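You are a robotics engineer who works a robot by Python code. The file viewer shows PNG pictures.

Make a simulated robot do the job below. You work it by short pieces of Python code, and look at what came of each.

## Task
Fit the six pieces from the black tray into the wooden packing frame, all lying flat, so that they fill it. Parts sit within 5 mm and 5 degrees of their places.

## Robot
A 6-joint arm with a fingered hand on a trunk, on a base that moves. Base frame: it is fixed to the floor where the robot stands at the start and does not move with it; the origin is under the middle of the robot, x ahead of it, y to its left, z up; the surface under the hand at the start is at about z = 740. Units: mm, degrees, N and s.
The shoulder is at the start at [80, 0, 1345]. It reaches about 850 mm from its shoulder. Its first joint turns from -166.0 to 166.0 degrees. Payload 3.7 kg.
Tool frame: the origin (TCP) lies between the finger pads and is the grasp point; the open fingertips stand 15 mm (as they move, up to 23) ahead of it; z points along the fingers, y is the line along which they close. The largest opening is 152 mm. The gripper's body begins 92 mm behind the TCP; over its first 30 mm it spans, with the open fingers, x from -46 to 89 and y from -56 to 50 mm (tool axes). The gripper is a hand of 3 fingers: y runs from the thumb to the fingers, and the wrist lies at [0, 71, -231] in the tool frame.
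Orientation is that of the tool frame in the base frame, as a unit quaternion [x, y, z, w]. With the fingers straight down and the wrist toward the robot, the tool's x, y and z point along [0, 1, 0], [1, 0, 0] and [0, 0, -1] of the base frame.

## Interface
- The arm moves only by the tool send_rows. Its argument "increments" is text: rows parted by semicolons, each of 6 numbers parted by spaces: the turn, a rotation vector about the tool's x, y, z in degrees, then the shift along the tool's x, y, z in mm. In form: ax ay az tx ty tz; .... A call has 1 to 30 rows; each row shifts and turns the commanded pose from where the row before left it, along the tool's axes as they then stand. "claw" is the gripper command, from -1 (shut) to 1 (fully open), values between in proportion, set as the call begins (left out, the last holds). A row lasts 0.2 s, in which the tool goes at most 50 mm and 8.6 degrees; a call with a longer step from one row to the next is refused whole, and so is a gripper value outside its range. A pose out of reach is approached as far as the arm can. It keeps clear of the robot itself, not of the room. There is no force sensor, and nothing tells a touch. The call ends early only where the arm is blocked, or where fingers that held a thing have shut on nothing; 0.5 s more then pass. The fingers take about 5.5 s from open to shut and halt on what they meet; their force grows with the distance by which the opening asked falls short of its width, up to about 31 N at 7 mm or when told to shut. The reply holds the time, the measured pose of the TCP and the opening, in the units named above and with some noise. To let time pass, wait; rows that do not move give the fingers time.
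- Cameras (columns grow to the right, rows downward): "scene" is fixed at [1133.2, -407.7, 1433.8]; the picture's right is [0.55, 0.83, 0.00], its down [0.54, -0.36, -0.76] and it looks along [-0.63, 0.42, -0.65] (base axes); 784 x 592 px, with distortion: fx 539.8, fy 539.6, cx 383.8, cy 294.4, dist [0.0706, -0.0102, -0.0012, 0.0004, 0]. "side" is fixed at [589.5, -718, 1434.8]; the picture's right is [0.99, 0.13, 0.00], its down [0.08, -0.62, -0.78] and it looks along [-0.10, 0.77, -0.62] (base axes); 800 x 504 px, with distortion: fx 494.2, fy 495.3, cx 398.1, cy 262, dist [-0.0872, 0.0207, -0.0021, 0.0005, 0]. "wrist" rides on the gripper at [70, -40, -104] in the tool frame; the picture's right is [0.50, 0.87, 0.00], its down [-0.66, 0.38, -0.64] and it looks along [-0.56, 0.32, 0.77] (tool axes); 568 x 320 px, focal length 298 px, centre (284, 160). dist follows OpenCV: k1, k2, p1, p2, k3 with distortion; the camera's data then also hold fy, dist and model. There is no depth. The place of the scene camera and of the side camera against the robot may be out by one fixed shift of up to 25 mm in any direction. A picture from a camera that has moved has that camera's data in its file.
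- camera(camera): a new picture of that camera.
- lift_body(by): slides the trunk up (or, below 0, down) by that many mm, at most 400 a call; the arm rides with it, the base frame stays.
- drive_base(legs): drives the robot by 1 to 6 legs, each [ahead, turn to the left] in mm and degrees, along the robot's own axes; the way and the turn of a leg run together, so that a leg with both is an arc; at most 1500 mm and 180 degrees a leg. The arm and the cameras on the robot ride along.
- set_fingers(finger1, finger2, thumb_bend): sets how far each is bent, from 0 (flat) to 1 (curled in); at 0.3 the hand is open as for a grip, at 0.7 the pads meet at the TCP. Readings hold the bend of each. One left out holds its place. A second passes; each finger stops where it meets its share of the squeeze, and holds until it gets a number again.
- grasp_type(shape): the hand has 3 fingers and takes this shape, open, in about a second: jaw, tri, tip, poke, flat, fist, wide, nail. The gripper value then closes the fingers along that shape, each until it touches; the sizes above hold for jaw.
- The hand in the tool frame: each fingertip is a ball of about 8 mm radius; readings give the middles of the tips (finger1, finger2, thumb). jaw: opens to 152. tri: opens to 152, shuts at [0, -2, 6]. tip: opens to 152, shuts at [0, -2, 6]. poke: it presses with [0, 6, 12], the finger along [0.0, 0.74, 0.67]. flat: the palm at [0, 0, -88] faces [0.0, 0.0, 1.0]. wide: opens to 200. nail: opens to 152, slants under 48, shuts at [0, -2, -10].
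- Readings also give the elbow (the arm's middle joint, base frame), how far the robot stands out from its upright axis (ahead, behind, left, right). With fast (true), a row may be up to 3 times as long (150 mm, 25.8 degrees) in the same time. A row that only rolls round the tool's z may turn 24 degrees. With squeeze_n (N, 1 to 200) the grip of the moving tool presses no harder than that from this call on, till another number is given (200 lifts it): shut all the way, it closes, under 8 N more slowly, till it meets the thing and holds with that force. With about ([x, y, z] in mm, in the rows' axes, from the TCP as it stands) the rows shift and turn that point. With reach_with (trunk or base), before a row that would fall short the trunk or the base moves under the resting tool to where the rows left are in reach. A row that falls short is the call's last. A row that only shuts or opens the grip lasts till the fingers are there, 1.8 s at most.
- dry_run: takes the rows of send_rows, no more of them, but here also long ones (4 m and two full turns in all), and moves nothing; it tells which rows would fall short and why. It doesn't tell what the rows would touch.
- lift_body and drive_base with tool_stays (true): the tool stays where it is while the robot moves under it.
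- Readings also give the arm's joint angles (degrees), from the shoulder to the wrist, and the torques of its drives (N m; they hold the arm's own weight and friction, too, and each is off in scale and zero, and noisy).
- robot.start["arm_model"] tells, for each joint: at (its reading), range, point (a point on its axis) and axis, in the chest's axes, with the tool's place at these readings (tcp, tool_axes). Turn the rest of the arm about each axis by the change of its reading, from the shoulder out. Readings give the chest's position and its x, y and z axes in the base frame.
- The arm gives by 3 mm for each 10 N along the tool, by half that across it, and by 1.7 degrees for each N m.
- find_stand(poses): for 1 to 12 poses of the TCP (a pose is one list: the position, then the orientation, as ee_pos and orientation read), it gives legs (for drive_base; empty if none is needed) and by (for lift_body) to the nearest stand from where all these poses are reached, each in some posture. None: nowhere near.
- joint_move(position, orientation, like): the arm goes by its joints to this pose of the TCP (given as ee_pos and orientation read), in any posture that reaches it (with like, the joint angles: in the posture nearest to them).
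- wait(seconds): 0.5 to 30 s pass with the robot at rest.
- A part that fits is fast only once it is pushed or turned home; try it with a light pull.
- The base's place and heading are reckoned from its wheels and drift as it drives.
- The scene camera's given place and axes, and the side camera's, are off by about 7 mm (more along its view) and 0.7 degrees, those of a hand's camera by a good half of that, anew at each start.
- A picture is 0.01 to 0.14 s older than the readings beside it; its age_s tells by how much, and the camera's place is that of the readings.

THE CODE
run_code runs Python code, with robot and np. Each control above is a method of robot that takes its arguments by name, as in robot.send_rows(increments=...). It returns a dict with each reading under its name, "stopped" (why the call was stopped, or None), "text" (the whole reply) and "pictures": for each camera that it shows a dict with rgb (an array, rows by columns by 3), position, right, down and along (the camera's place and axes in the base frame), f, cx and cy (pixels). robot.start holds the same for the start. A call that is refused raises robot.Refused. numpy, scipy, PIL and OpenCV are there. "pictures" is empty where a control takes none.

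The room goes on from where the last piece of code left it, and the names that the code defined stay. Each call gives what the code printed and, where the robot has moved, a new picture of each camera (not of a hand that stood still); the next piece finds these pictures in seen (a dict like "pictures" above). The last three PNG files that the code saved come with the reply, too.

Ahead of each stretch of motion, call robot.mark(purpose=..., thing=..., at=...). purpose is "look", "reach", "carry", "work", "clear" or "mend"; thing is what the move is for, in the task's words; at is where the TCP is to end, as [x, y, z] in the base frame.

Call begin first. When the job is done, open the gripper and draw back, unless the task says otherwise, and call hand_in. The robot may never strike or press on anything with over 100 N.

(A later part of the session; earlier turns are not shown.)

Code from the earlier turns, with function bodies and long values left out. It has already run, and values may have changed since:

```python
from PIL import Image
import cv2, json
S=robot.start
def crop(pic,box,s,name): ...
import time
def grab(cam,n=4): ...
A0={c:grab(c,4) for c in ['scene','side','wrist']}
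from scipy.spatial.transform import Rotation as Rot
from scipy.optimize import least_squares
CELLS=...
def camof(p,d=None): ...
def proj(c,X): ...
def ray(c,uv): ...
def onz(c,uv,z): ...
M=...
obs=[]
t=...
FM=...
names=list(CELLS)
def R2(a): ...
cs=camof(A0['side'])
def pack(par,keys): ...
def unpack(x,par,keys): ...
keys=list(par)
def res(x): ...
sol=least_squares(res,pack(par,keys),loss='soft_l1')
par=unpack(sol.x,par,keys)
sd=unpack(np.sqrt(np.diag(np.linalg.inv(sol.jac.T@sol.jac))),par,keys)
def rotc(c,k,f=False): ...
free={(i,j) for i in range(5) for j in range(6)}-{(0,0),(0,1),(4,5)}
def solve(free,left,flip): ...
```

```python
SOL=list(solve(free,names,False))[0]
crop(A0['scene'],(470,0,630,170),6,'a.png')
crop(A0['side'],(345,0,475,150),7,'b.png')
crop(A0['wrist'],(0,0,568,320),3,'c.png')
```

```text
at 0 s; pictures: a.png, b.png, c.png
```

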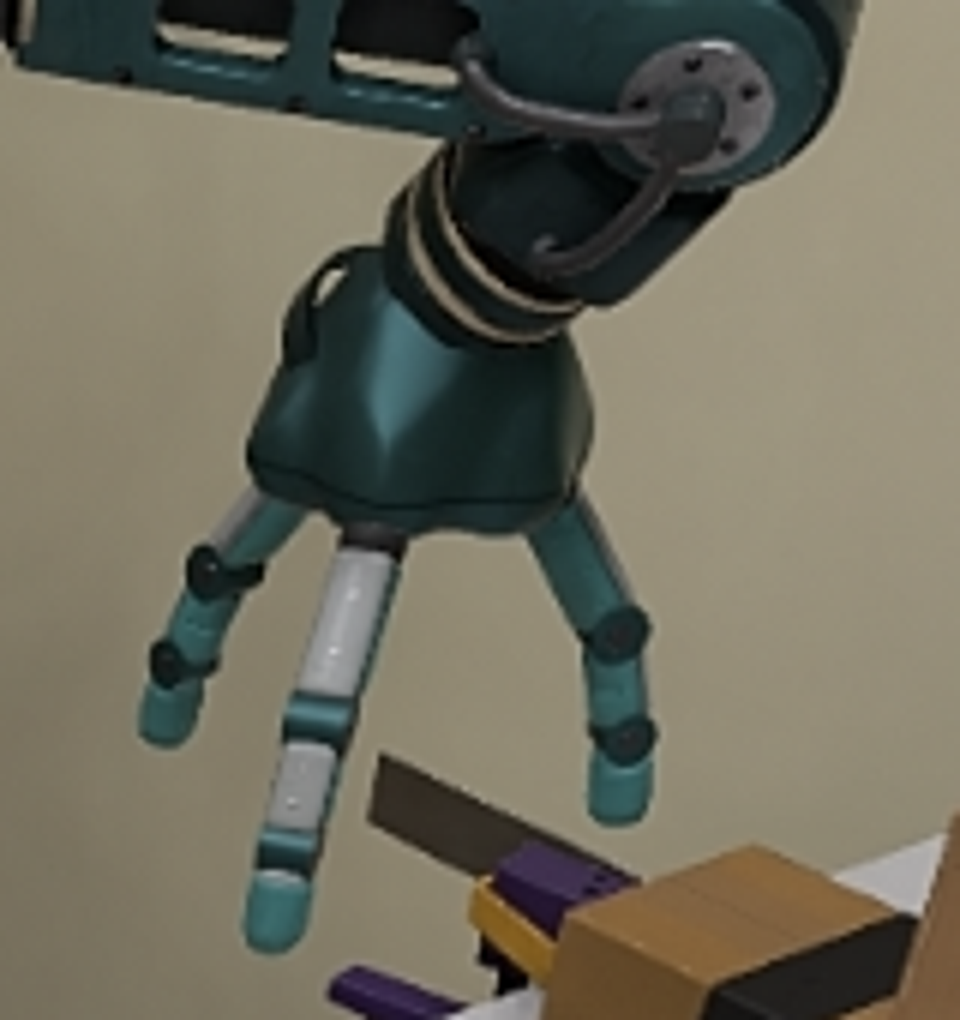

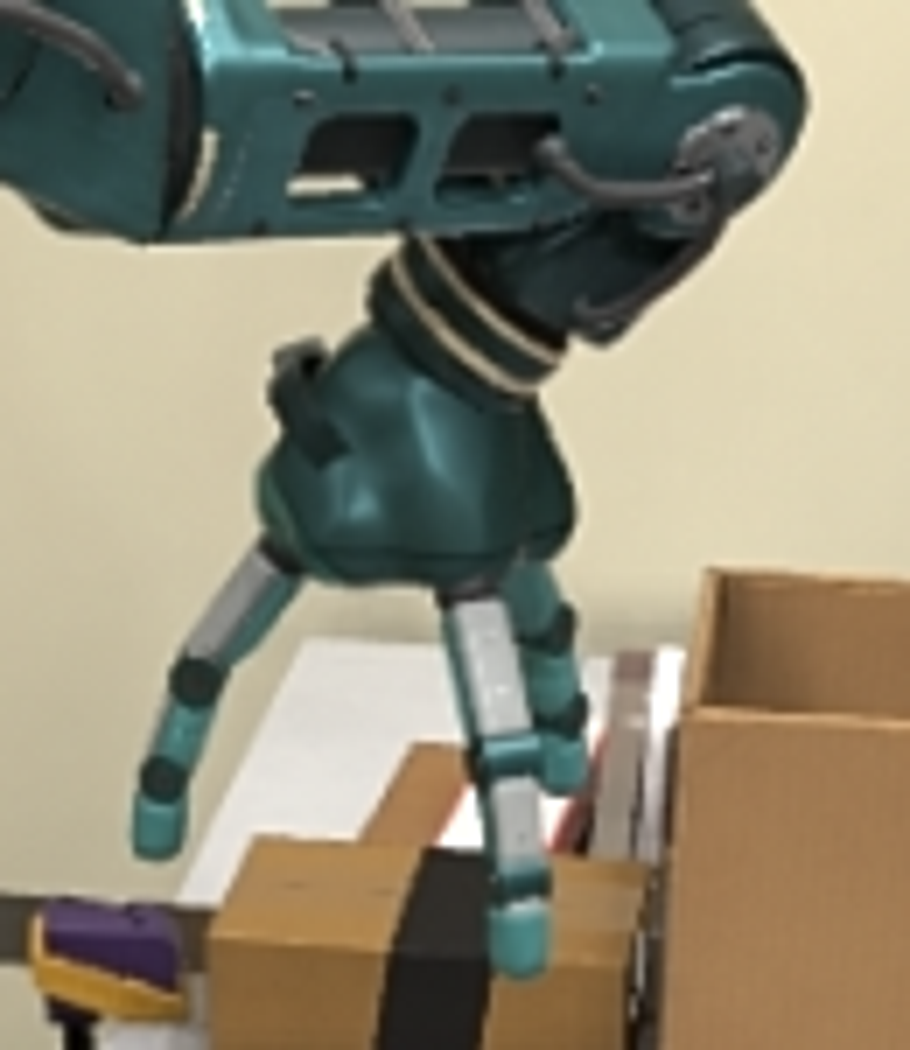

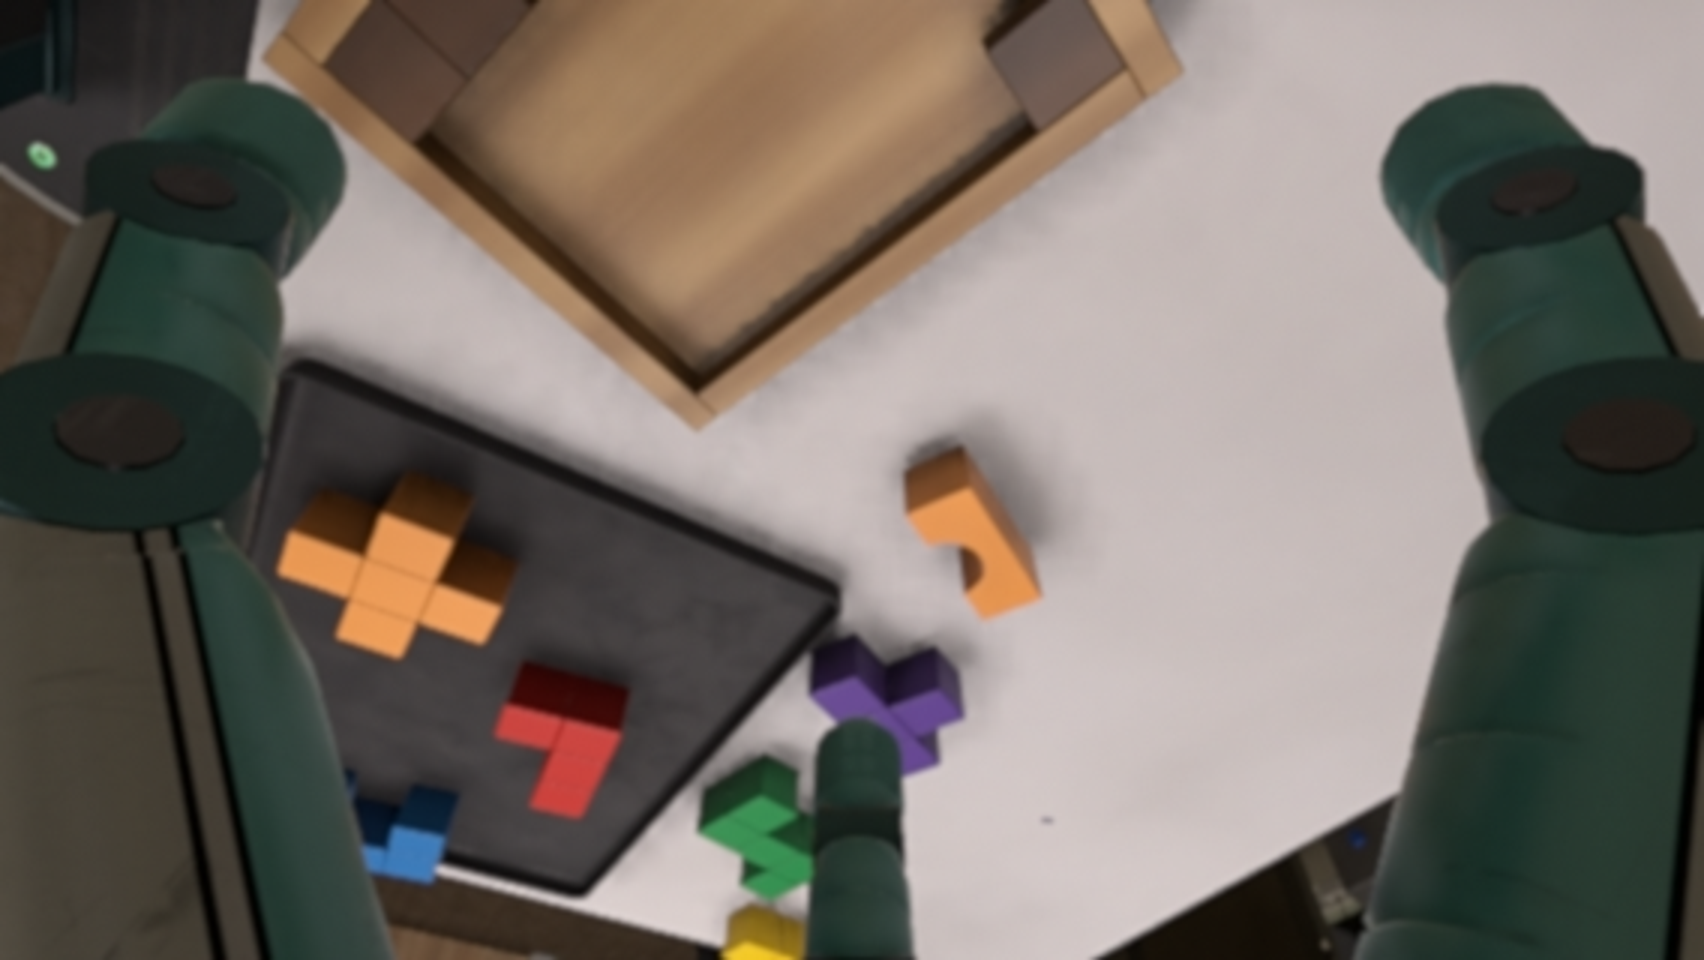

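```python
from scipy.ndimage import map_coordinates, gaussian_filter1d
def outline(cells):
    S_=set(cells); E={}
    for (x,y) in cells:
        if (x,y-1) not in S_: E[(x-.5,y-.5)]=(x+.5,y-.5)
        if (x+1,y) not in S_: E[(x+.5,y-.5)]=(x+.5,y+.5)
        if (x,y+1) not in S_: E[(x+.5,y+.5)]=(x-.5,y+.5)
        if (x-1,y) not in S_: E[(x-.5,y+.5)]=(x-.5,y-.5)
    p=min(E); L=[p]
    while E[L[-1]]!=p: L.append(E[L[-1]])
    L=np.array(L); V=[];N=[]
    for i in range(len(L)):
        a=L[i]-L[i-1]; b=L[(i+1)%len(L)]-L[i]
        if abs(a@b)<.5: V.append(L[i]); N.append(np.array([-a[1],a[0]])+np.array([-b[1],b[0]]))
    return np.array(V),np.array(N)   # vertices ccw, inward offset dirs
OUT={n:outline(CELLS[n]) for n in CELLS}
def poly(n,q): V,N=OUT[n]; return V*q['cell'][0]+N*q['gap'][0]
def segs_local(n,q):
    # returns (K,2,3), kinds
    if n=='frame':
        a,b,w,h=q['fdim']; f,hb,bx,by1,by2=q['fblk']; s=[];k=[]
        sq=[(-1,-1),(1,-1),(1,1),(-1,1)]
        for i in range(4):
            u=np.array(sq[i]);v=np.array(sq[(i+1)%4])
            for d,z,kk in (([a+w,b+w],h,'ot'),([a,b],h,'it'),([a+w,b+w],0,'ob'),([a,b],f,'ib')):
                s.append([np.r_[u*d,z],np.r_[v*d,z]]);k.append(kk)
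        for sg,by in((-1,by2),(1,by1)):
            c=sg*np.array([a-bx,b-by]); e1=sg*np.array([a,b-by]); e2=sg*np.array([a-bx,b])
            for e in(e1,e2):
                s.append([np.r_[c,hb],np.r_[e,hb]]);k.append('kt'); s.append([np.r_[c,f],np.r_[e,f]]);k.append('kb')
        return np.array(s),k
    Pn=poly(n,q); H=q['H'][0]; s=[];k=[]
    for i in range(len(Pn)):
        u=Pn[i];v=Pn[(i+1)%len(Pn)]
        s+=[[np.r_[u,H],np.r_[v,H]],[np.r_[u,0],np.r_[v,0]],[np.r_[u,0],np.r_[u,H]]];k+=['t','b','v']
    p=q['cell'][0]
    for (x,y) in CELLS[n]:
        if (x+1,y) in CELLS[n]: s.append([[(x+.5)*p,(y-.45)*p,H],[(x+.5)*p,(y+.45)*p,H]]);k.append('l')
        if (x,y+1) in CELLS[n]: s.append([[(x-.45)*p,(y+.5)*p,H],[(x+.45)*p,(y+.5)*p,H]]);k.append('l')
    return np.array(s),k
def boxes_local(n,q):
    if n=='frame':
        a,b,w,h=q['fdim']; f,hb,bx,by1,by2=q['fblk']
        return [([-a-w,-b-w,0],[a+w,b+w,f]),([-a-w,-b-w,0],[-a,b+w,h]),([a,-b-w,0],[a+w,b+w,h]),([-a-w,-b-w,0],[a+w,-b,h]),([-a-w,b,0],[a+w,b+w,h]),([-a-1,-b-1,0],[-a+bx,-b+by2,hb]),([a-bx,b-by1,0],[a+1,b+1,hb])]
    p=q['cell'][0];g=q['gap'][0];C=CELLS[n]
    return [([(x-.5)*p+(-g if (x-1,y) in C else g),(y-.5)*p+g,0],[(x+.5)*p-(-g if (x+1,y) in C else g),(y+.5)*p-g,q['H'][0]]) for x,y in C]+[([(x-.5)*p+g,y*p,0],[(x+.5)*p-g,(y+1)*p,q['H'][0]]) for x,y in C if (x,y+1) in C]
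def objT(key,q):
    v=q[key]; n=key.split('@')[0]
    if len(v)==3:
        z=q['zt'][0]
        if '@' in key and n!='frame': z+=q['fblk'][0]
        elif n in('orange','red','blue'): z+=q['ztray'][0]
        return Rot.from_euler('z',v[2],degrees=True).as_matrix(),np.array([v[0],v[1],z])
    return (Rot.from_rotvec(np.radians([v[4],v[5],0]))*Rot.from_euler('z',v[2],degrees=True)).as_matrix(),np.array([v[0],v[1],v[3]])
def hidden(X,C,objs,q,shr=0.25):
    hid=np.zeros(len(X),bool)
    for key in objs:
        R,t=objT(key,q); o=(C-t)@R; d=(X-t)@R-o; d=np.where(abs(d)<1e-9,1e-9,d)
        for lo,hi in boxes_local(key.split('@')[0],q):
            t1=(np.array(lo)+shr-o)/d; t2=(np.array(hi)-shr-o)/d
            tn=np.minimum(t1,t2).max(1); tf=np.maximum(t1,t2).min(1)
            hid|=(tn<tf)&(tn<1)&(tf>0)
    return hid
VIEWS={}
def vcam(vn,q):
    v=VIEWS[vn]; d=np.array(q[v['cam']],float)
    if 'd_'+vn in q: d=d+q['d_'+vn]
    return camof(v['pic'],d)
def measure(vn,q,rad=2.5,step=2.5,thr=6,objs=None):
    v=VIEWS[vn]; c=vcam(vn,q); im=v['pic']['rgb'].astype(float); Hh,Ww=im.shape[:2]; out=[]
    ts=np.arange(-rad-2,rad+2.01,.25)
    for key in (objs or v['objs']):
        n=key.split('@')[0]; R,t=objT(key,q); sg,kk=segs_local(n,q); sw=sg@R.T+t
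        I=[];A=[]
        for i,(s,k) in enumerate(zip(sw,kk)):
            if k in v.get('skip',('ib',)): continue
            if (((s-c['C'])@c['R'])[:,2]<20).any(): continue
            uv=proj(c,s); L=np.linalg.norm(uv[1]-uv[0]); m=int(min((L-5)/step,60))
            if m<1: continue
            a=np.linspace(3/L,1-3/L,m+1); I+=[i]*len(a); A+=list(a)
        if not I: continue
        I=np.array(I);A=np.array(A); X=sw[I,0]+(sw[I,1]-sw[I,0])*A[:,None]
        uv=proj(c,X); tg=proj(c,X+(sw[I,1]-sw[I,0])*1e-3)-uv; tg/=np.linalg.norm(tg,axis=1)[:,None]; nr=np.c_[-tg[:,1],tg[:,0]]
        ok=~hidden(X,c['C'],v['objs'],q)&(uv[:,0]>rad+3)&(uv[:,0]<Ww-rad-3)&(uv[:,1]>rad+3)&(uv[:,1]<Hh-rad-3)
        if v.get('mask') is not None: ok&=~v['mask'][np.clip(uv[:,1].astype(int),0,Hh-1),np.clip(uv[:,0].astype(int),0,Ww-1)]
        I,A,uv,nr,tg=I[ok],A[ok],uv[ok],nr[ok],tg[ok]
        if not len(I): continue
        pr=0
        for e in(-1,0,1):
            Pp=uv[:,None]+nr[:,None]*ts[None,:,None]+e*tg[:,None]-.5
            pr=pr+np.stack([map_coordinates(im[...,ch],[Pp[...,1],Pp[...,0]],order=1,mode='nearest') for ch in range(3)],-1)/3
        g=np.linalg.norm(gaussian_filter1d(pr,2.2,axis=1,order=1),axis=-1)*4
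        g2=gaussian_filter1d(pr.sum(-1),3.2,axis=1,order=2,truncate=6)*16*1.5
        isl=np.array([kk[i]=='l' for i in I]); g[isl]=g2[isl]
        keep=[];off=[];st=[]
        for j in range(len(I)):
            gj=g[j]; pk=np.where((gj[1:-1]>gj[:-2])&(gj[1:-1]>=gj[2:])&(abs(ts[1:-1])<=rad)&(gj[1:-1]>thr))[0]+1
            if not len(pk): continue
            b=pk[np.argmax(gj[pk]*np.exp(-.5*(ts[pk]/rad)**2))]
            keep.append(j); off.append(ts[b]+.25*.5*(gj[b-1]-gj[b+1])/(gj[b-1]-2*gj[b]+gj[b+1])); st.append(gj[b])
        if keep:
            kd=np.array([kk[i] for i in I[keep]])
            w=np.clip(np.array(st)/20,.3,1)*np.where(np.isin(kd,['b','ob','kb','ib']),.5,1)
            out.append(dict(v=vn,key=key,I=I[keep],A=A[keep],uv=uv[keep]+nr[keep]*np.array(off)[:,None],nr=nr[keep],w=w,kind=kd))
    return out
def eres(ms,q,raw=False):
    r=[];sc={};cc={};TT={}
    for m in ms:
        n=m['key'].split('@')[0]
        if n not in sc: sc[n]=segs_local(n,q)[0]
        if m['v'] not in cc: cc[m['v']]=vcam(m['v'],q)
        if m['key'] not in TT: TT[m['key']]=objT(m['key'],q)
        R,t=TT[m['key']]; s=sc[n]; X=(s[m['I'],0]+(s[m['I'],1]-s[m['I'],0])*m['A'][:,None])@R.T+t
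        e=((proj(cc[m['v']],X)-m['uv'])*m['nr']).sum(1)
        r.append(e if raw else e*m['w']/.35)
    return r
def priors(q):
    d1=camof(A0['scene'],np.array(q['scene']))['C']-A0['scene']['position']; d2=camof(A0['side'],np.array(q['side']))['C']-A0['side']['position']
    r=[(d1-d2)/7,(d1+d2)/28,q['scene'][3:]/.45,q['side'][3:]/.45,q['wrist'][:3]/2.5,q['wrist'][3:]/.3,[(q['zt'][0]-740)/5]]
    for k in q:
        if k.startswith('d_'): r+=[q[k][:3]/.4,q[k][3:]/.08]
    return np.concatenate(r)
def fit(vns,keys,q,rads=(2.5,1.5),objs=None,extra=None,verbose=True):
    for rad in rads:
        ms=sum([measure(vn,q,rad,objs=[o for o in VIEWS[vn]['objs'] if o in objs] if objs else None) for vn in vns if not objs or set(objs)&set(VIEWS[vn]['objs'])],[])
        def f(x):
            p=unpack(x,q,keys); e=np.concatenate(eres(ms,p)); c=max(1,rad/1.5)
            e=np.sign(e)*c*np.sqrt(np.log1p((e/c)**2))*.5
            return np.r_[e,priors(p),extra(p) if extra else []]
        s=least_squares(f,pack(q,keys),x_scale='jac',max_nfev=25); q=unpack(s.x,q,keys)
    sd=unpack(np.sqrt(np.diag(np.linalg.pinv(s.jac.T@s.jac))),q,keys)
    if verbose:
        for k in keys:
            if verbose>1 or not k.startswith('d_'): print(k,q[k],'+-',sd[k])
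        e=np.concatenate(eres(ms,q,True)); print('n',len(e),'median|e|',np.median(abs(e)).round(3))
    return q,ms
def overlay(vn,q,name,box=None,s=3,ms=None,objs=None):
    v=VIEWS[vn]; c=vcam(vn,q); im=v['pic']['rgb']; box=box or (0,0,im.shape[1],im.shape[0])
    I=np.array(Image.fromarray(im).crop(box).resize(((box[2]-box[0])*s,(box[3]-box[1])*s),Image.BICUBIC))
    for key in (objs or v['objs']):
        R,t=objT(key,q); sg,kk=segs_local(key.split('@')[0],q); sw=sg@R.T+t
        X=np.concatenate([a+(b-a)*np.linspace(0,1,int(np.linalg.norm(b-a)/1.5)+2)[:,None] for a,b in sw])
        X=X[(((X-c['C'])@c['R'])[:,2]>20)]
        if not len(X): continue
        X=X[~hidden(X,c['C'],v['objs'],q)]
        for u in (proj(c,X)-box[:2])*s:
            if abs(u).max()<5000: cv2.circle(I,(int(u[0]),int(u[1])),1,(0,255,255),-1)
    Image.fromarray(I).save(name)
def fmask(rgb,dil=4):
    h=cv2.cvtColor(cv2.GaussianBlur(rgb,(0,0),1),cv2.COLOR_RGB2HSV)
    m=((h[...,0]>=70)&(h[...,0]<=97)&(h[...,1]>45)).astype(np.uint8)
    m=cv2.morphologyEx(m,cv2.MORPH_OPEN,np.ones((5,5),np.uint8))
    m=cv2.morphologyEx(m,cv2.MORPH_CLOSE,cv2.getStructuringElement(cv2.MORPH_ELLIPSE,(35,35)))
    return cv2.dilate(m,cv2.getStructuringElement(cv2.MORPH_ELLIPSE,(2*dil+1,2*dil+1)))>0
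Q={k:np.array(v,float) for k,v in par.items()}
Q['cell']=np.array([34.]);Q['gap']=np.array([.8]);Q['fblk']=np.array([6,25,33.5,33.5,67.5])
for c in A0: VIEWS[c+'0']=dict(cam=c,pic=A0[c],objs=names+['frame'],mask=fmask(A0[c]['rgb']) if c=='wrist' else None)
t=time.time()
Q,ms=fit(list(VIEWS),list(Q),Q); print(time.time()-t)
overlay('scene0',Q,'a.png',(200,180,580,540),4); overlay('side0',Q,'b.png',(280,160,600,480),4); overlay('wrist0',Q,'c.png')
```

```text
cell [34.14] +- [0.26]
H [32.03] +- [0.34]
zt [741.88] +- [3.08]
ztray [3.71] +- [0.33]
frame [434.35 350.52 -20.34] +- [2.59 2.54 0.21]
fdim [ 85.89 103.21  13.94  26.51] +- [0.65 0.78 0.15 0.41]
scene [ 8.8   6.87 -7.11 -0.07 -0.32  0.37] +- [5.05 3.99 8.18 0.07 0.16 0.14]
side [ 7.59 -5.81  5.54 -0.16  0.08 -0.34] +- [4.85 3.91 8.76 0.06 0.17 0.14]
wrist [-0.35 -0.31  0.36  0.47  0.1   0.05] +- [2.46 2.36 2.37 0.06 0.16 0.17]
orange [393.86  46.88  -1.4 ] +- [2.88 3.71 0.32]
red [521.04 -28.09   5.52] +- [3.06 4.14 0.32]
blue [ 430.46 -236.34    6.04] +- [3.42 5.42 0.3 ]
purple [666.73  60.97 -28.6 ] +- [3.33 3.72 0.34]
green [673.21 -97.67 -15.75] +- [3.58 4.63 0.27]
yellow [ 762.53 -290.68  -10.37] +- [4.28 5.9  0.27]
gap [0.65] +- [0.08]
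fblk [10.49 26.77 34.34 34.77 67.81] +- [1.09 0.61 0.35 0.41 2.19]
n 2823 median|e| 0.123
3.5969297885894775
at 0 s; pictures: a.png, b.png, c.png
```

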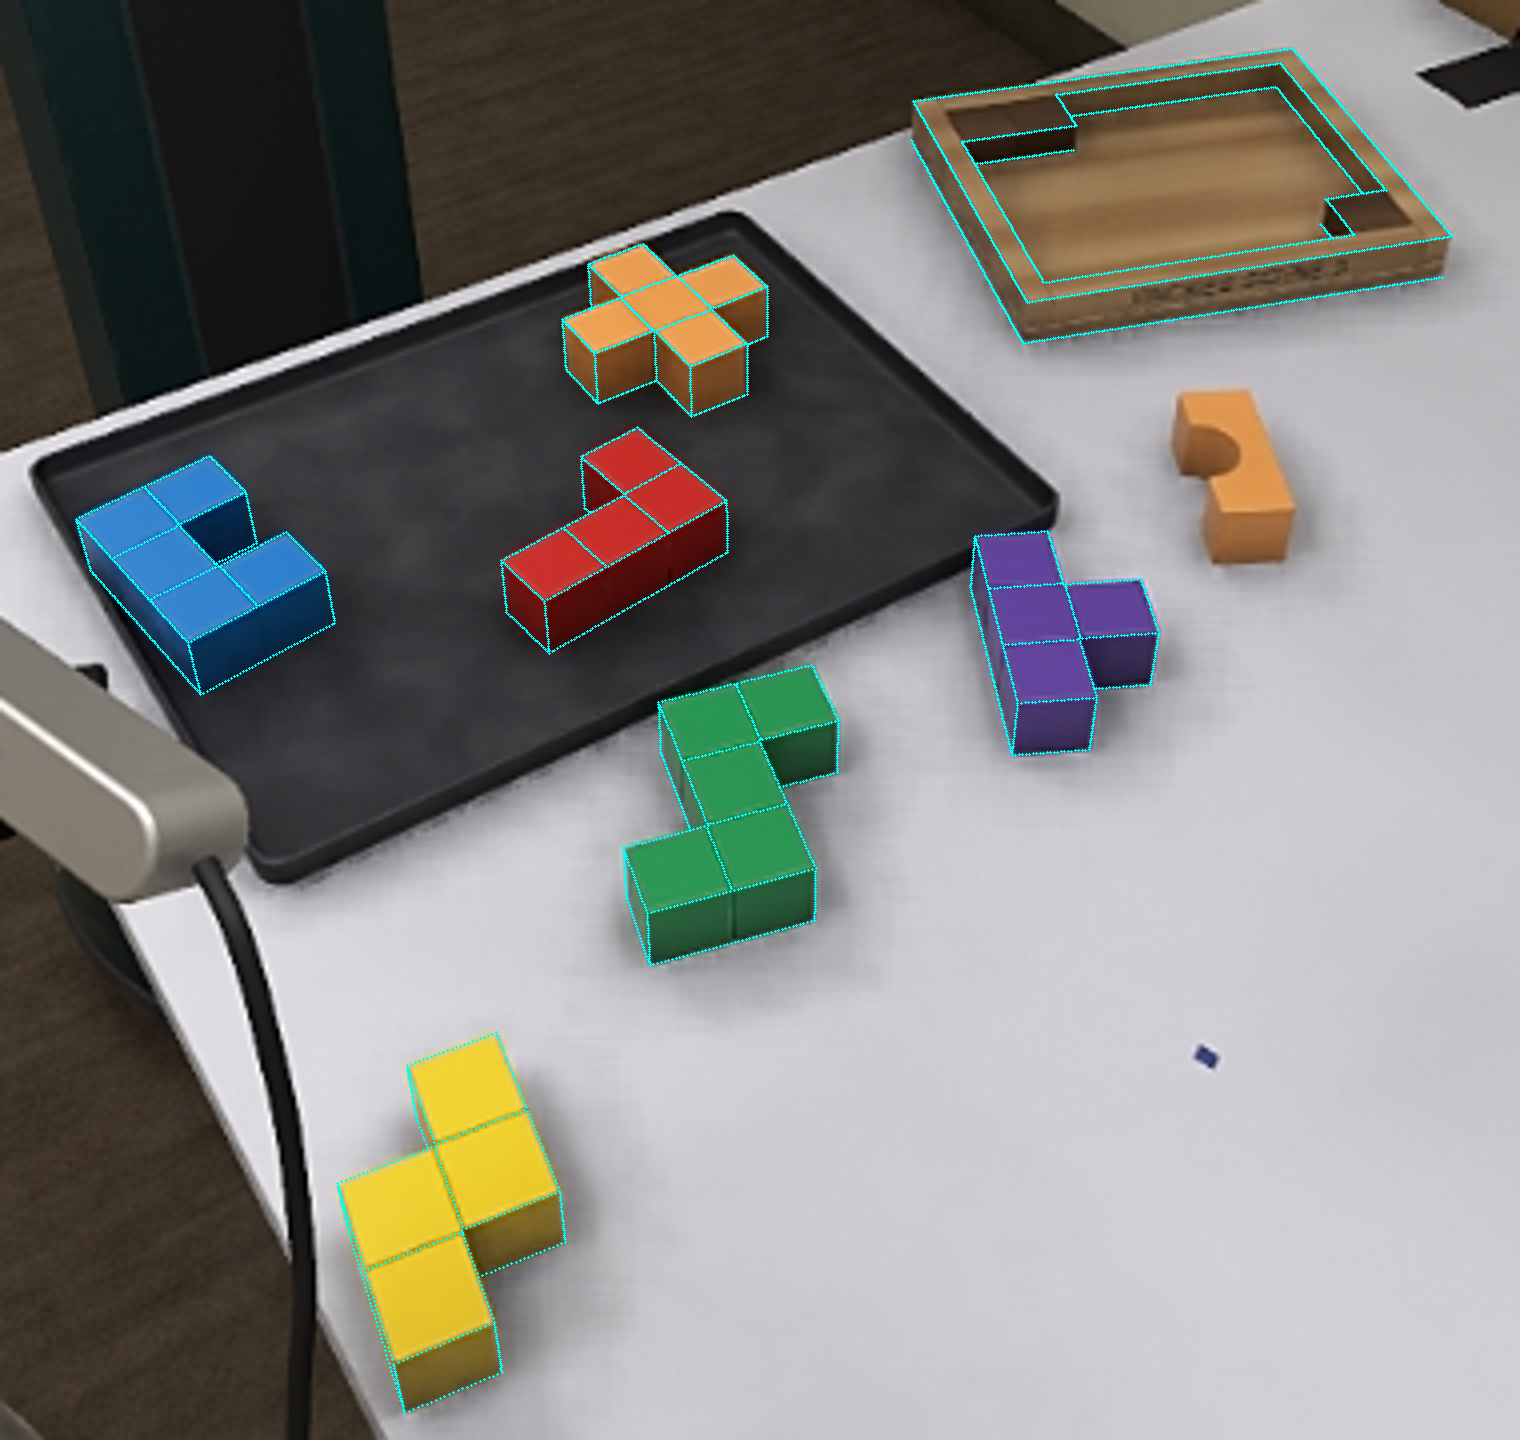

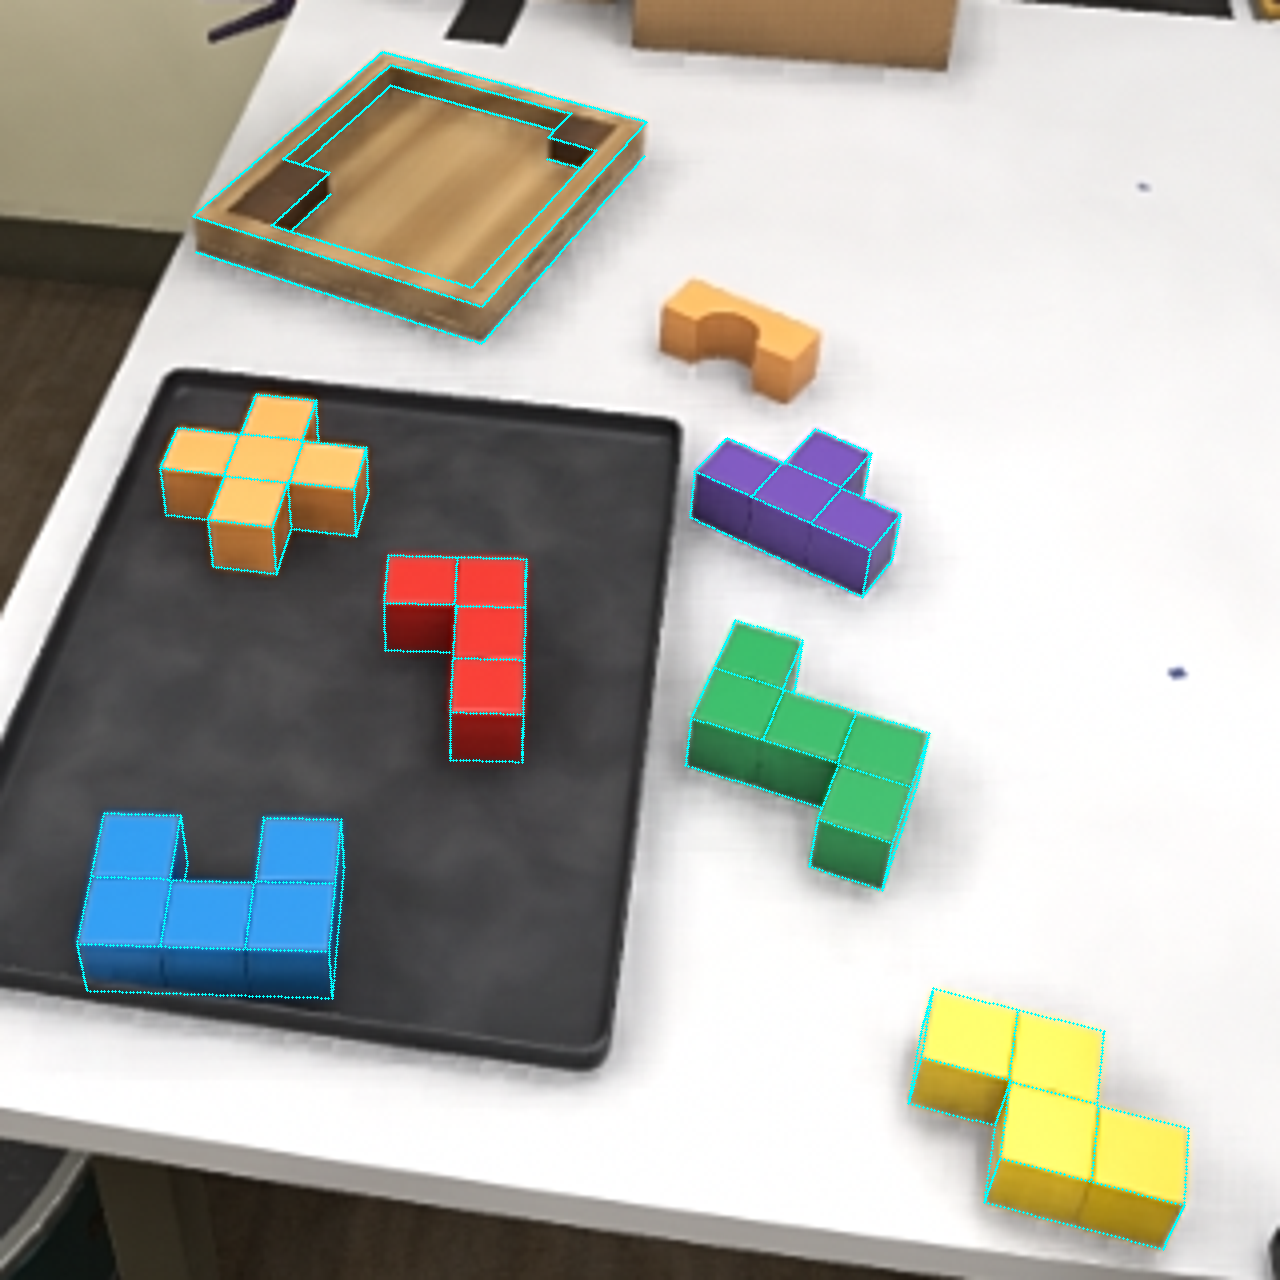

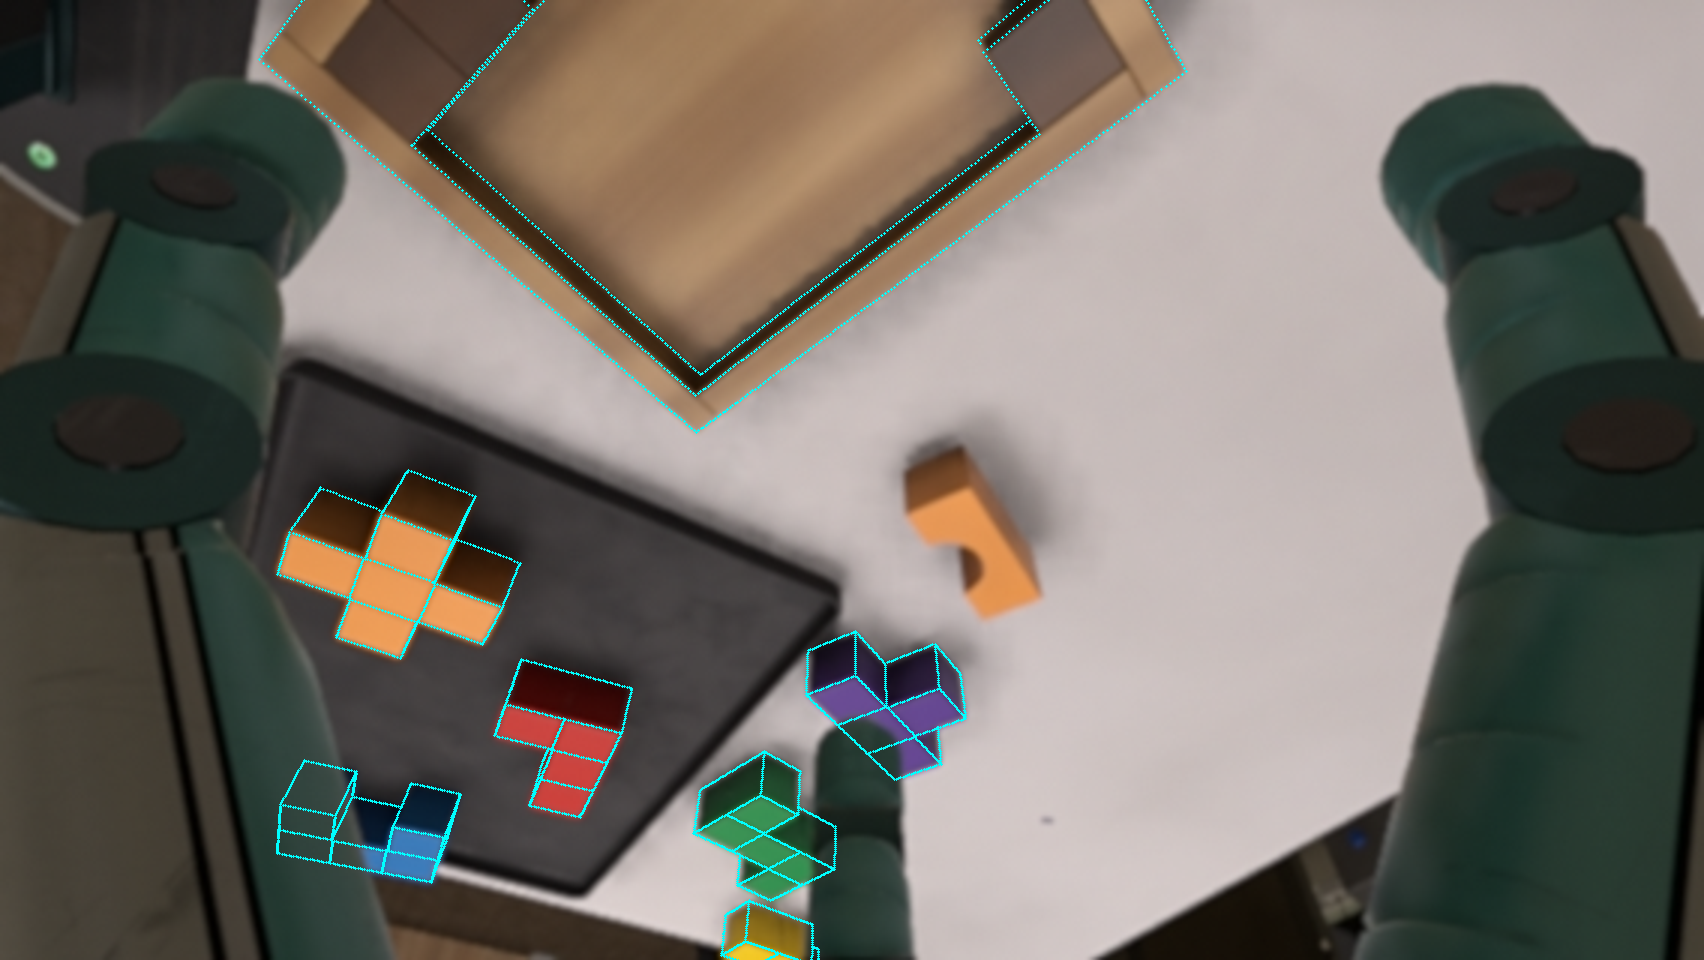

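```python
_sl=segs_local
def segs_local(n,q):
    s,k=_sl(n,q)
    if n!='frame':
        V,N=OUT[n]; B=V*q['cell'][0]+N*q['gapb'][0]; m=len(V)
        for i in range(m):
            s[3*i+1,0,:2]=B[i]; s[3*i+1,1,:2]=B[(i+1)%m]; s[3*i+2,0,:2]=B[i]
    return s,k
Q['gapb']=np.array([1.0])
Q,ms=fit(list(VIEWS),list(Q),Q)
AM=S['arm_model']; JI=[0,1,3,4,5,6]
Jax=np.array(AM['axis'])[JI]; Jax/=np.linalg.norm(Jax,axis=1)[:,None]; Jp=np.array(AM['point'])[JI]; J0=np.array(AM['at'])[JI]; JR=np.array(AM['range'])[JI]
def fk(j,pts=False):
    R=np.eye(3);t=np.zeros(3);PP=[]
    for a,p,d in zip(Jax,Jp,np.radians(j-J0)):
        PP.append(R@p+t)
        K=np.array([[0,-a[2],a[1]],[a[2],0,-a[0]],[-a[1],a[0],0]]); r=np.eye(3)+np.sin(d)*K+(1-np.cos(d))*K@K
        t=t+R@(p-r@p); R=R@r
    o=(R@np.array(AM['tool_axes']).T,R@AM['tcp']+t)
    return o+(np.array(PP),) if pts else o
def Rdown(psi): # psi: heading of tool y in base frame
    return Rot.from_euler('z',psi,degrees=True).as_matrix()@np.array([[0,1,0],[1,0,0],[0,0,-1.]])
def ik(p,R,chest,j0):
    def f(j):
        r,t=fk(j); return np.r_[t+chest-p,(r-R).ravel()*200]
    s=least_squares(f,np.clip(j0,JR[:,0]+.01,JR[:,1]-.01),bounds=(JR[:,0],JR[:,1]),max_nfev=60); return s.x,np.linalg.norm(s.fun)
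for nm,p in [('frame',[434,350,790]),('orange',[394,47,775]),('blue',[430,-220,775]),('purple',[667,61,775]),('yellow',[762,-275,775])]:
    print(nm)
    for sgn in(1,-1):
        j=J0.copy(); j[0]=-np.degrees(np.arctan2(p[1],p[0]-80)); j[2]=40
        for psi in np.arange(0,181,30)*sgn:
            j,e=ik(np.array(p),Rdown(psi),np.array([0,0,1345]),j); print('  ',psi,j.round(0),round(e,1))
```

```text
cell [34.18] +- [0.27]
H [31.93] +- [0.52]
zt [742.05] +- [3.09]
ztray [3.64] +- [0.34]
frame [434.45 350.4  -20.34] +- [2.6  2.54 0.21]
fdim [ 85.88 103.2   13.94  26.42] +- [0.65 0.78 0.15 0.5 ]
scene [ 8.86  7.28 -7.09 -0.05 -0.32  0.37] +- [5.08 4.05 8.19 0.08 0.17 0.14]
side [ 7.72 -5.72  5.39 -0.16  0.08 -0.34] +- [4.88 3.96 8.77 0.06 0.17 0.14]
wrist [-0.36 -0.34  0.38  0.44  0.1   0.05] +- [2.46 2.36 2.37 0.07 0.17 0.17]
orange [393.86  46.73  -1.48] +- [2.9  3.72 0.35]
red [521.13 -28.11   5.51] +- [3.07 4.15 0.34]
blue [ 430.57 -236.38    6.07] +- [3.44 5.44 0.32]
purple [666.89  60.85 -28.61] +- [3.35 3.73 0.37]
green [673.39 -97.82 -15.77] +- [3.6  4.64 0.29]
yellow [ 762.67 -290.85  -10.22] +- [4.29 5.92 0.29]
gap [0.59] +- [0.09]
fblk [10.38 26.68 34.32 34.77 67.78] +- [1.12 0.67 0.34 0.41 2.19]
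gapb [1.74] +- [0.45]
n 2267 median|e| 0.111
frame
   0 [-40.  53.  13.  24. -96.  36.] 24.8
   30 [ -43.   54.   13.    8. -102.   12.] 35.4
   60 [ -47.   54.   13.   -9. -102.  -13.] 35.3
   90 [-50.  53.  13. -25. -96. -36.] 24.4
   120 [-52.  52.  13. -37. -84. -58.] 4.8
   150 [-53.  56.   2. -46. -63. -74.] 17.4
   180 [-52.  55.   2. -48. -45. -97.] 41.4
   0 [-40.  53.  13.  24. -96.  36.] 24.8
   -30 [-37.  52.  13.  36. -84.  57.] 5.3
   -60 [-36.  56.   2.  46. -64.  73.] 16.8
   -90 [-38.  55.   2.  48. -45.  97.] 41.0
   -120 [-42.  54.   2.  29. -26. 139.] 57.0
   -150 [-39.  53.   2.  15. -20. 172.] 82.7
   -180 [-34.  46.   2.  36.  -5. 172.] 156.7
orange
   0 [  -7.   29.   44.    5. -115.    8.] 63.7
   30 [ -11.   22.   56.  -13. -115.  -21.] 60.9
   60 [ -16.   11.   80.  -30. -115.  -53.] 29.9
   90 [ -21.    6.   91.  -39. -108.  -78.] 0.0
   120 [ -21.   -0.   98.  -39.  -91. -102.] 0.0
   150 [ -18.   -6.  104.  -30.  -72. -129.] 0.0
   180 [ -11.   -9.  107.   -8.  -59. -167.] 0.0
   0 [  -7.   29.   44.    5. -115.    8.] 63.7
   -30 [  -4.   14.   72.   24. -115.   40.] 47.4
   -60 [   2.    9.   87.   37. -115.   68.] 0.0
   -90 [  4.   3.  95.  40. -99.  92.] 0.0
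   -120 [  3.  -3. 102.  36. -80. 116.] 0.0
   -150 [ -3.  -8. 106.  19. -63. 149.] 0.0
   -180 [  1. -10. 107.   9. -56. 172.] 45.9
blue
   0 [  28.   35.   44.  -19. -115.  -30.] 1.7
   30 [  24.   28.   57.  -33. -108.  -58.] 0.0
   60 [ 22.  21.  69. -40. -95. -84.] 0.0
   90 [  23.   14.   80.  -37.  -79. -111.] 0.0
   120 [  27.    9.   87.  -23.  -63. -142.] 0.0
   150 [  28.    7.   89.   -7.  -56. -172.] 29.1
   180 [  15.    3.   86.  -18.  -46. -172.] 137.5
   0 [  28.   35.   44.  -19. -115.  -30.] 1.7
   -30 [  32.   40.   35.   -1. -115.   -2.] 4.6
   -60 [  36.   36.   42.   17. -115.   26.] 2.8
   -90 [  40.   29.   55.   32. -110.   55.] 0.0
   -120 [ 42.  22.  68.  39. -97.  81.] 0.0
   -150 [ 41.  15.  79.  38. -81. 107.] 0.0
   -180 [ 38.  10.  86.  26. -65. 137.] 0.0
purple
   0 [ -5.  56.  13.   3. -96.   5.] 105.2
   30 [ -8.  55.  13. -14. -94. -19.] 101.8
   60 [-11.  55.  13. -29. -86. -42.] 88.2
   90 [-12.  53.  13. -40. -73. -63.] 67.1
   120 [-12.  52.  13. -46. -56. -84.] 43.1
   150 [ -10.   51.   13.  -42.  -37. -112.] 22.4
   180 [  -7.   51.   13.  -11.  -24. -165.] 12.1
   0 [ -5.  56.  13.   3. -96.   5.] 105.2
   -30 [ -3.  55.  13.  20. -91.  29.] 97.5
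   -60 [ -0.  54.  13.  34. -81.  51.] 80.5
   -90 [  0.  53.  13.  43. -66.  71.] 57.7
   -120 [ -0.  52.  13.  46. -49.  94.] 34.2
   -150 [ -3.  51.  13.  34. -31. 128.] 16.8
   -180 [ -4.  55.   2.  11. -15. 172.] 31.1
yellow
   0 [ 20.  59.  13. -13. -85. -17.] 205.8
   30 [ 19.  58.  13. -29. -78. -40.] 193.1
   60 [ 18.  57.  13. -41. -65. -61.] 173.3
   90 [ 18.  56.  13. -47. -49. -81.] 151.2
   120 [  19.   55.   13.  -45.  -32. -107.] 132.6
   150 [  21.   54.   13.  -16.  -18. -158.] 123.1
   180 [  18.   57.    2.  -21.   -6. -172.] 147.6
   0 [ 20.  59.  13. -13. -85. -17.] 205.8
   -30 [ 23.  59.  13.   5. -87.   6.] 208.3
   -60 [ 25.  58.  13.  22. -82.  30.] 200.1
   -90 [ 26.  57.  13.  36. -71.  51.] 183.1
   -120 [ 26.  56.  13.  45. -57.  71.] 161.4
   -150 [ 26.  55.  13.  48. -40.  94.] 140.4
   -180 [ 24.  55.  13.  35. -23. 129.] 126.1
at 0 s; pictures: none, as the robot has not moved
```

```python
cS=vcam('side0',Q); cC=vcam('scene0',Q); cW=vcam('wrist0',Q)
print('table',onz(cS,[(229,428),(720,497),(330,215),(380,100)],742), onz(cC,[(177,302),(430,200)],742))
def tri(L):
    A=0;b=0
    for c,uv in L:
        d=ray(c,[uv])[0]; d/=np.linalg.norm(d); Pm=np.eye(3)-np.outer(d,d); A=A+Pm; b=b+Pm@c['C']
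    return np.linalg.solve(A,b)
led=tri([(cS,(158,478.5)),(cW,(14,52))]); print('led',led)
print('base rim',onz(cS,[(120,445),(135,405),(220,348),(260,351),(302,452),(290,475),(250,500),(135,495)],led[2]))
print('column foot',onz(cS,[(137,446),(178,453),(212,382)],led[2]))
for z in (700,600,500,400): print('leg',z,onz(cS,[(304,451),(331,456),(310,503),(336,503)],z)[:,:2].round(0).tolist())
print('box',onz(cS,[(439,171),(517,176)],742),onz(cC,[(603,224),(695,273)],742), tri([(cS,(442,101)),(cC,(629,135))]))
print('small box',onz(cS,[(375,155),(433,160)],742))
crop(A0['side'],(100,320,420,504),5,'a.png'); crop(A0['side'],(0,0,800,504),2,'b.png'); crop(A0['scene'],(0,0,784,592),2,'c.png')
```

```text
table [[ 275.41 -310.59  742.  ]
 [1025.79 -334.38  742.  ]
 [ 293.72  310.97  742.  ]
 [ 294.89 1112.13  742.  ]] [[ 274.29 -307.94  742.  ]
 [ 249.12  320.55  742.  ]]
led [ -78.35 -195.51  244.95]
base rim [[-229.47 -123.5   244.95]
 [-255.25    3.03  244.95]
 [ -94.09  248.09  244.95]
 [  37.77  255.08  244.95]
 [ 264.5   -64.97  244.95]
 [ 251.5  -132.16  244.95]
 [ 172.74 -210.51  244.95]
 [-116.95 -245.91  244.95]]
column foot [[-181.42 -118.32  244.95]
 [ -61.   -119.1   244.95]
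 [ -64.82  116.79  244.95]]
leg 700 [[394.0, -309.0], [440.0, -311.0], [426.0, -392.0], [464.0, -386.0]]
leg 600 [[367.0, -255.0], [418.0, -257.0], [403.0, -349.0], [447.0, -342.0]]
leg 500 [[339.0, -200.0], [397.0, -203.0], [379.0, -306.0], [429.0, -298.0]]
leg 400 [[312.0, -146.0], [376.0, -149.0], [356.0, -262.0], [411.0, -254.0]]
box [[553.54 580.24 742.  ]
 [778.93 583.51 742.  ]] [[555.15 575.16 742.  ]
 [773.17 579.18 742.  ]] [550.53 574.8  951.47]
small box [[352.17 654.87 742.  ]
 [531.2  646.64 742.  ]]
at 0 s; pictures: a.png, b.png, c.png
```

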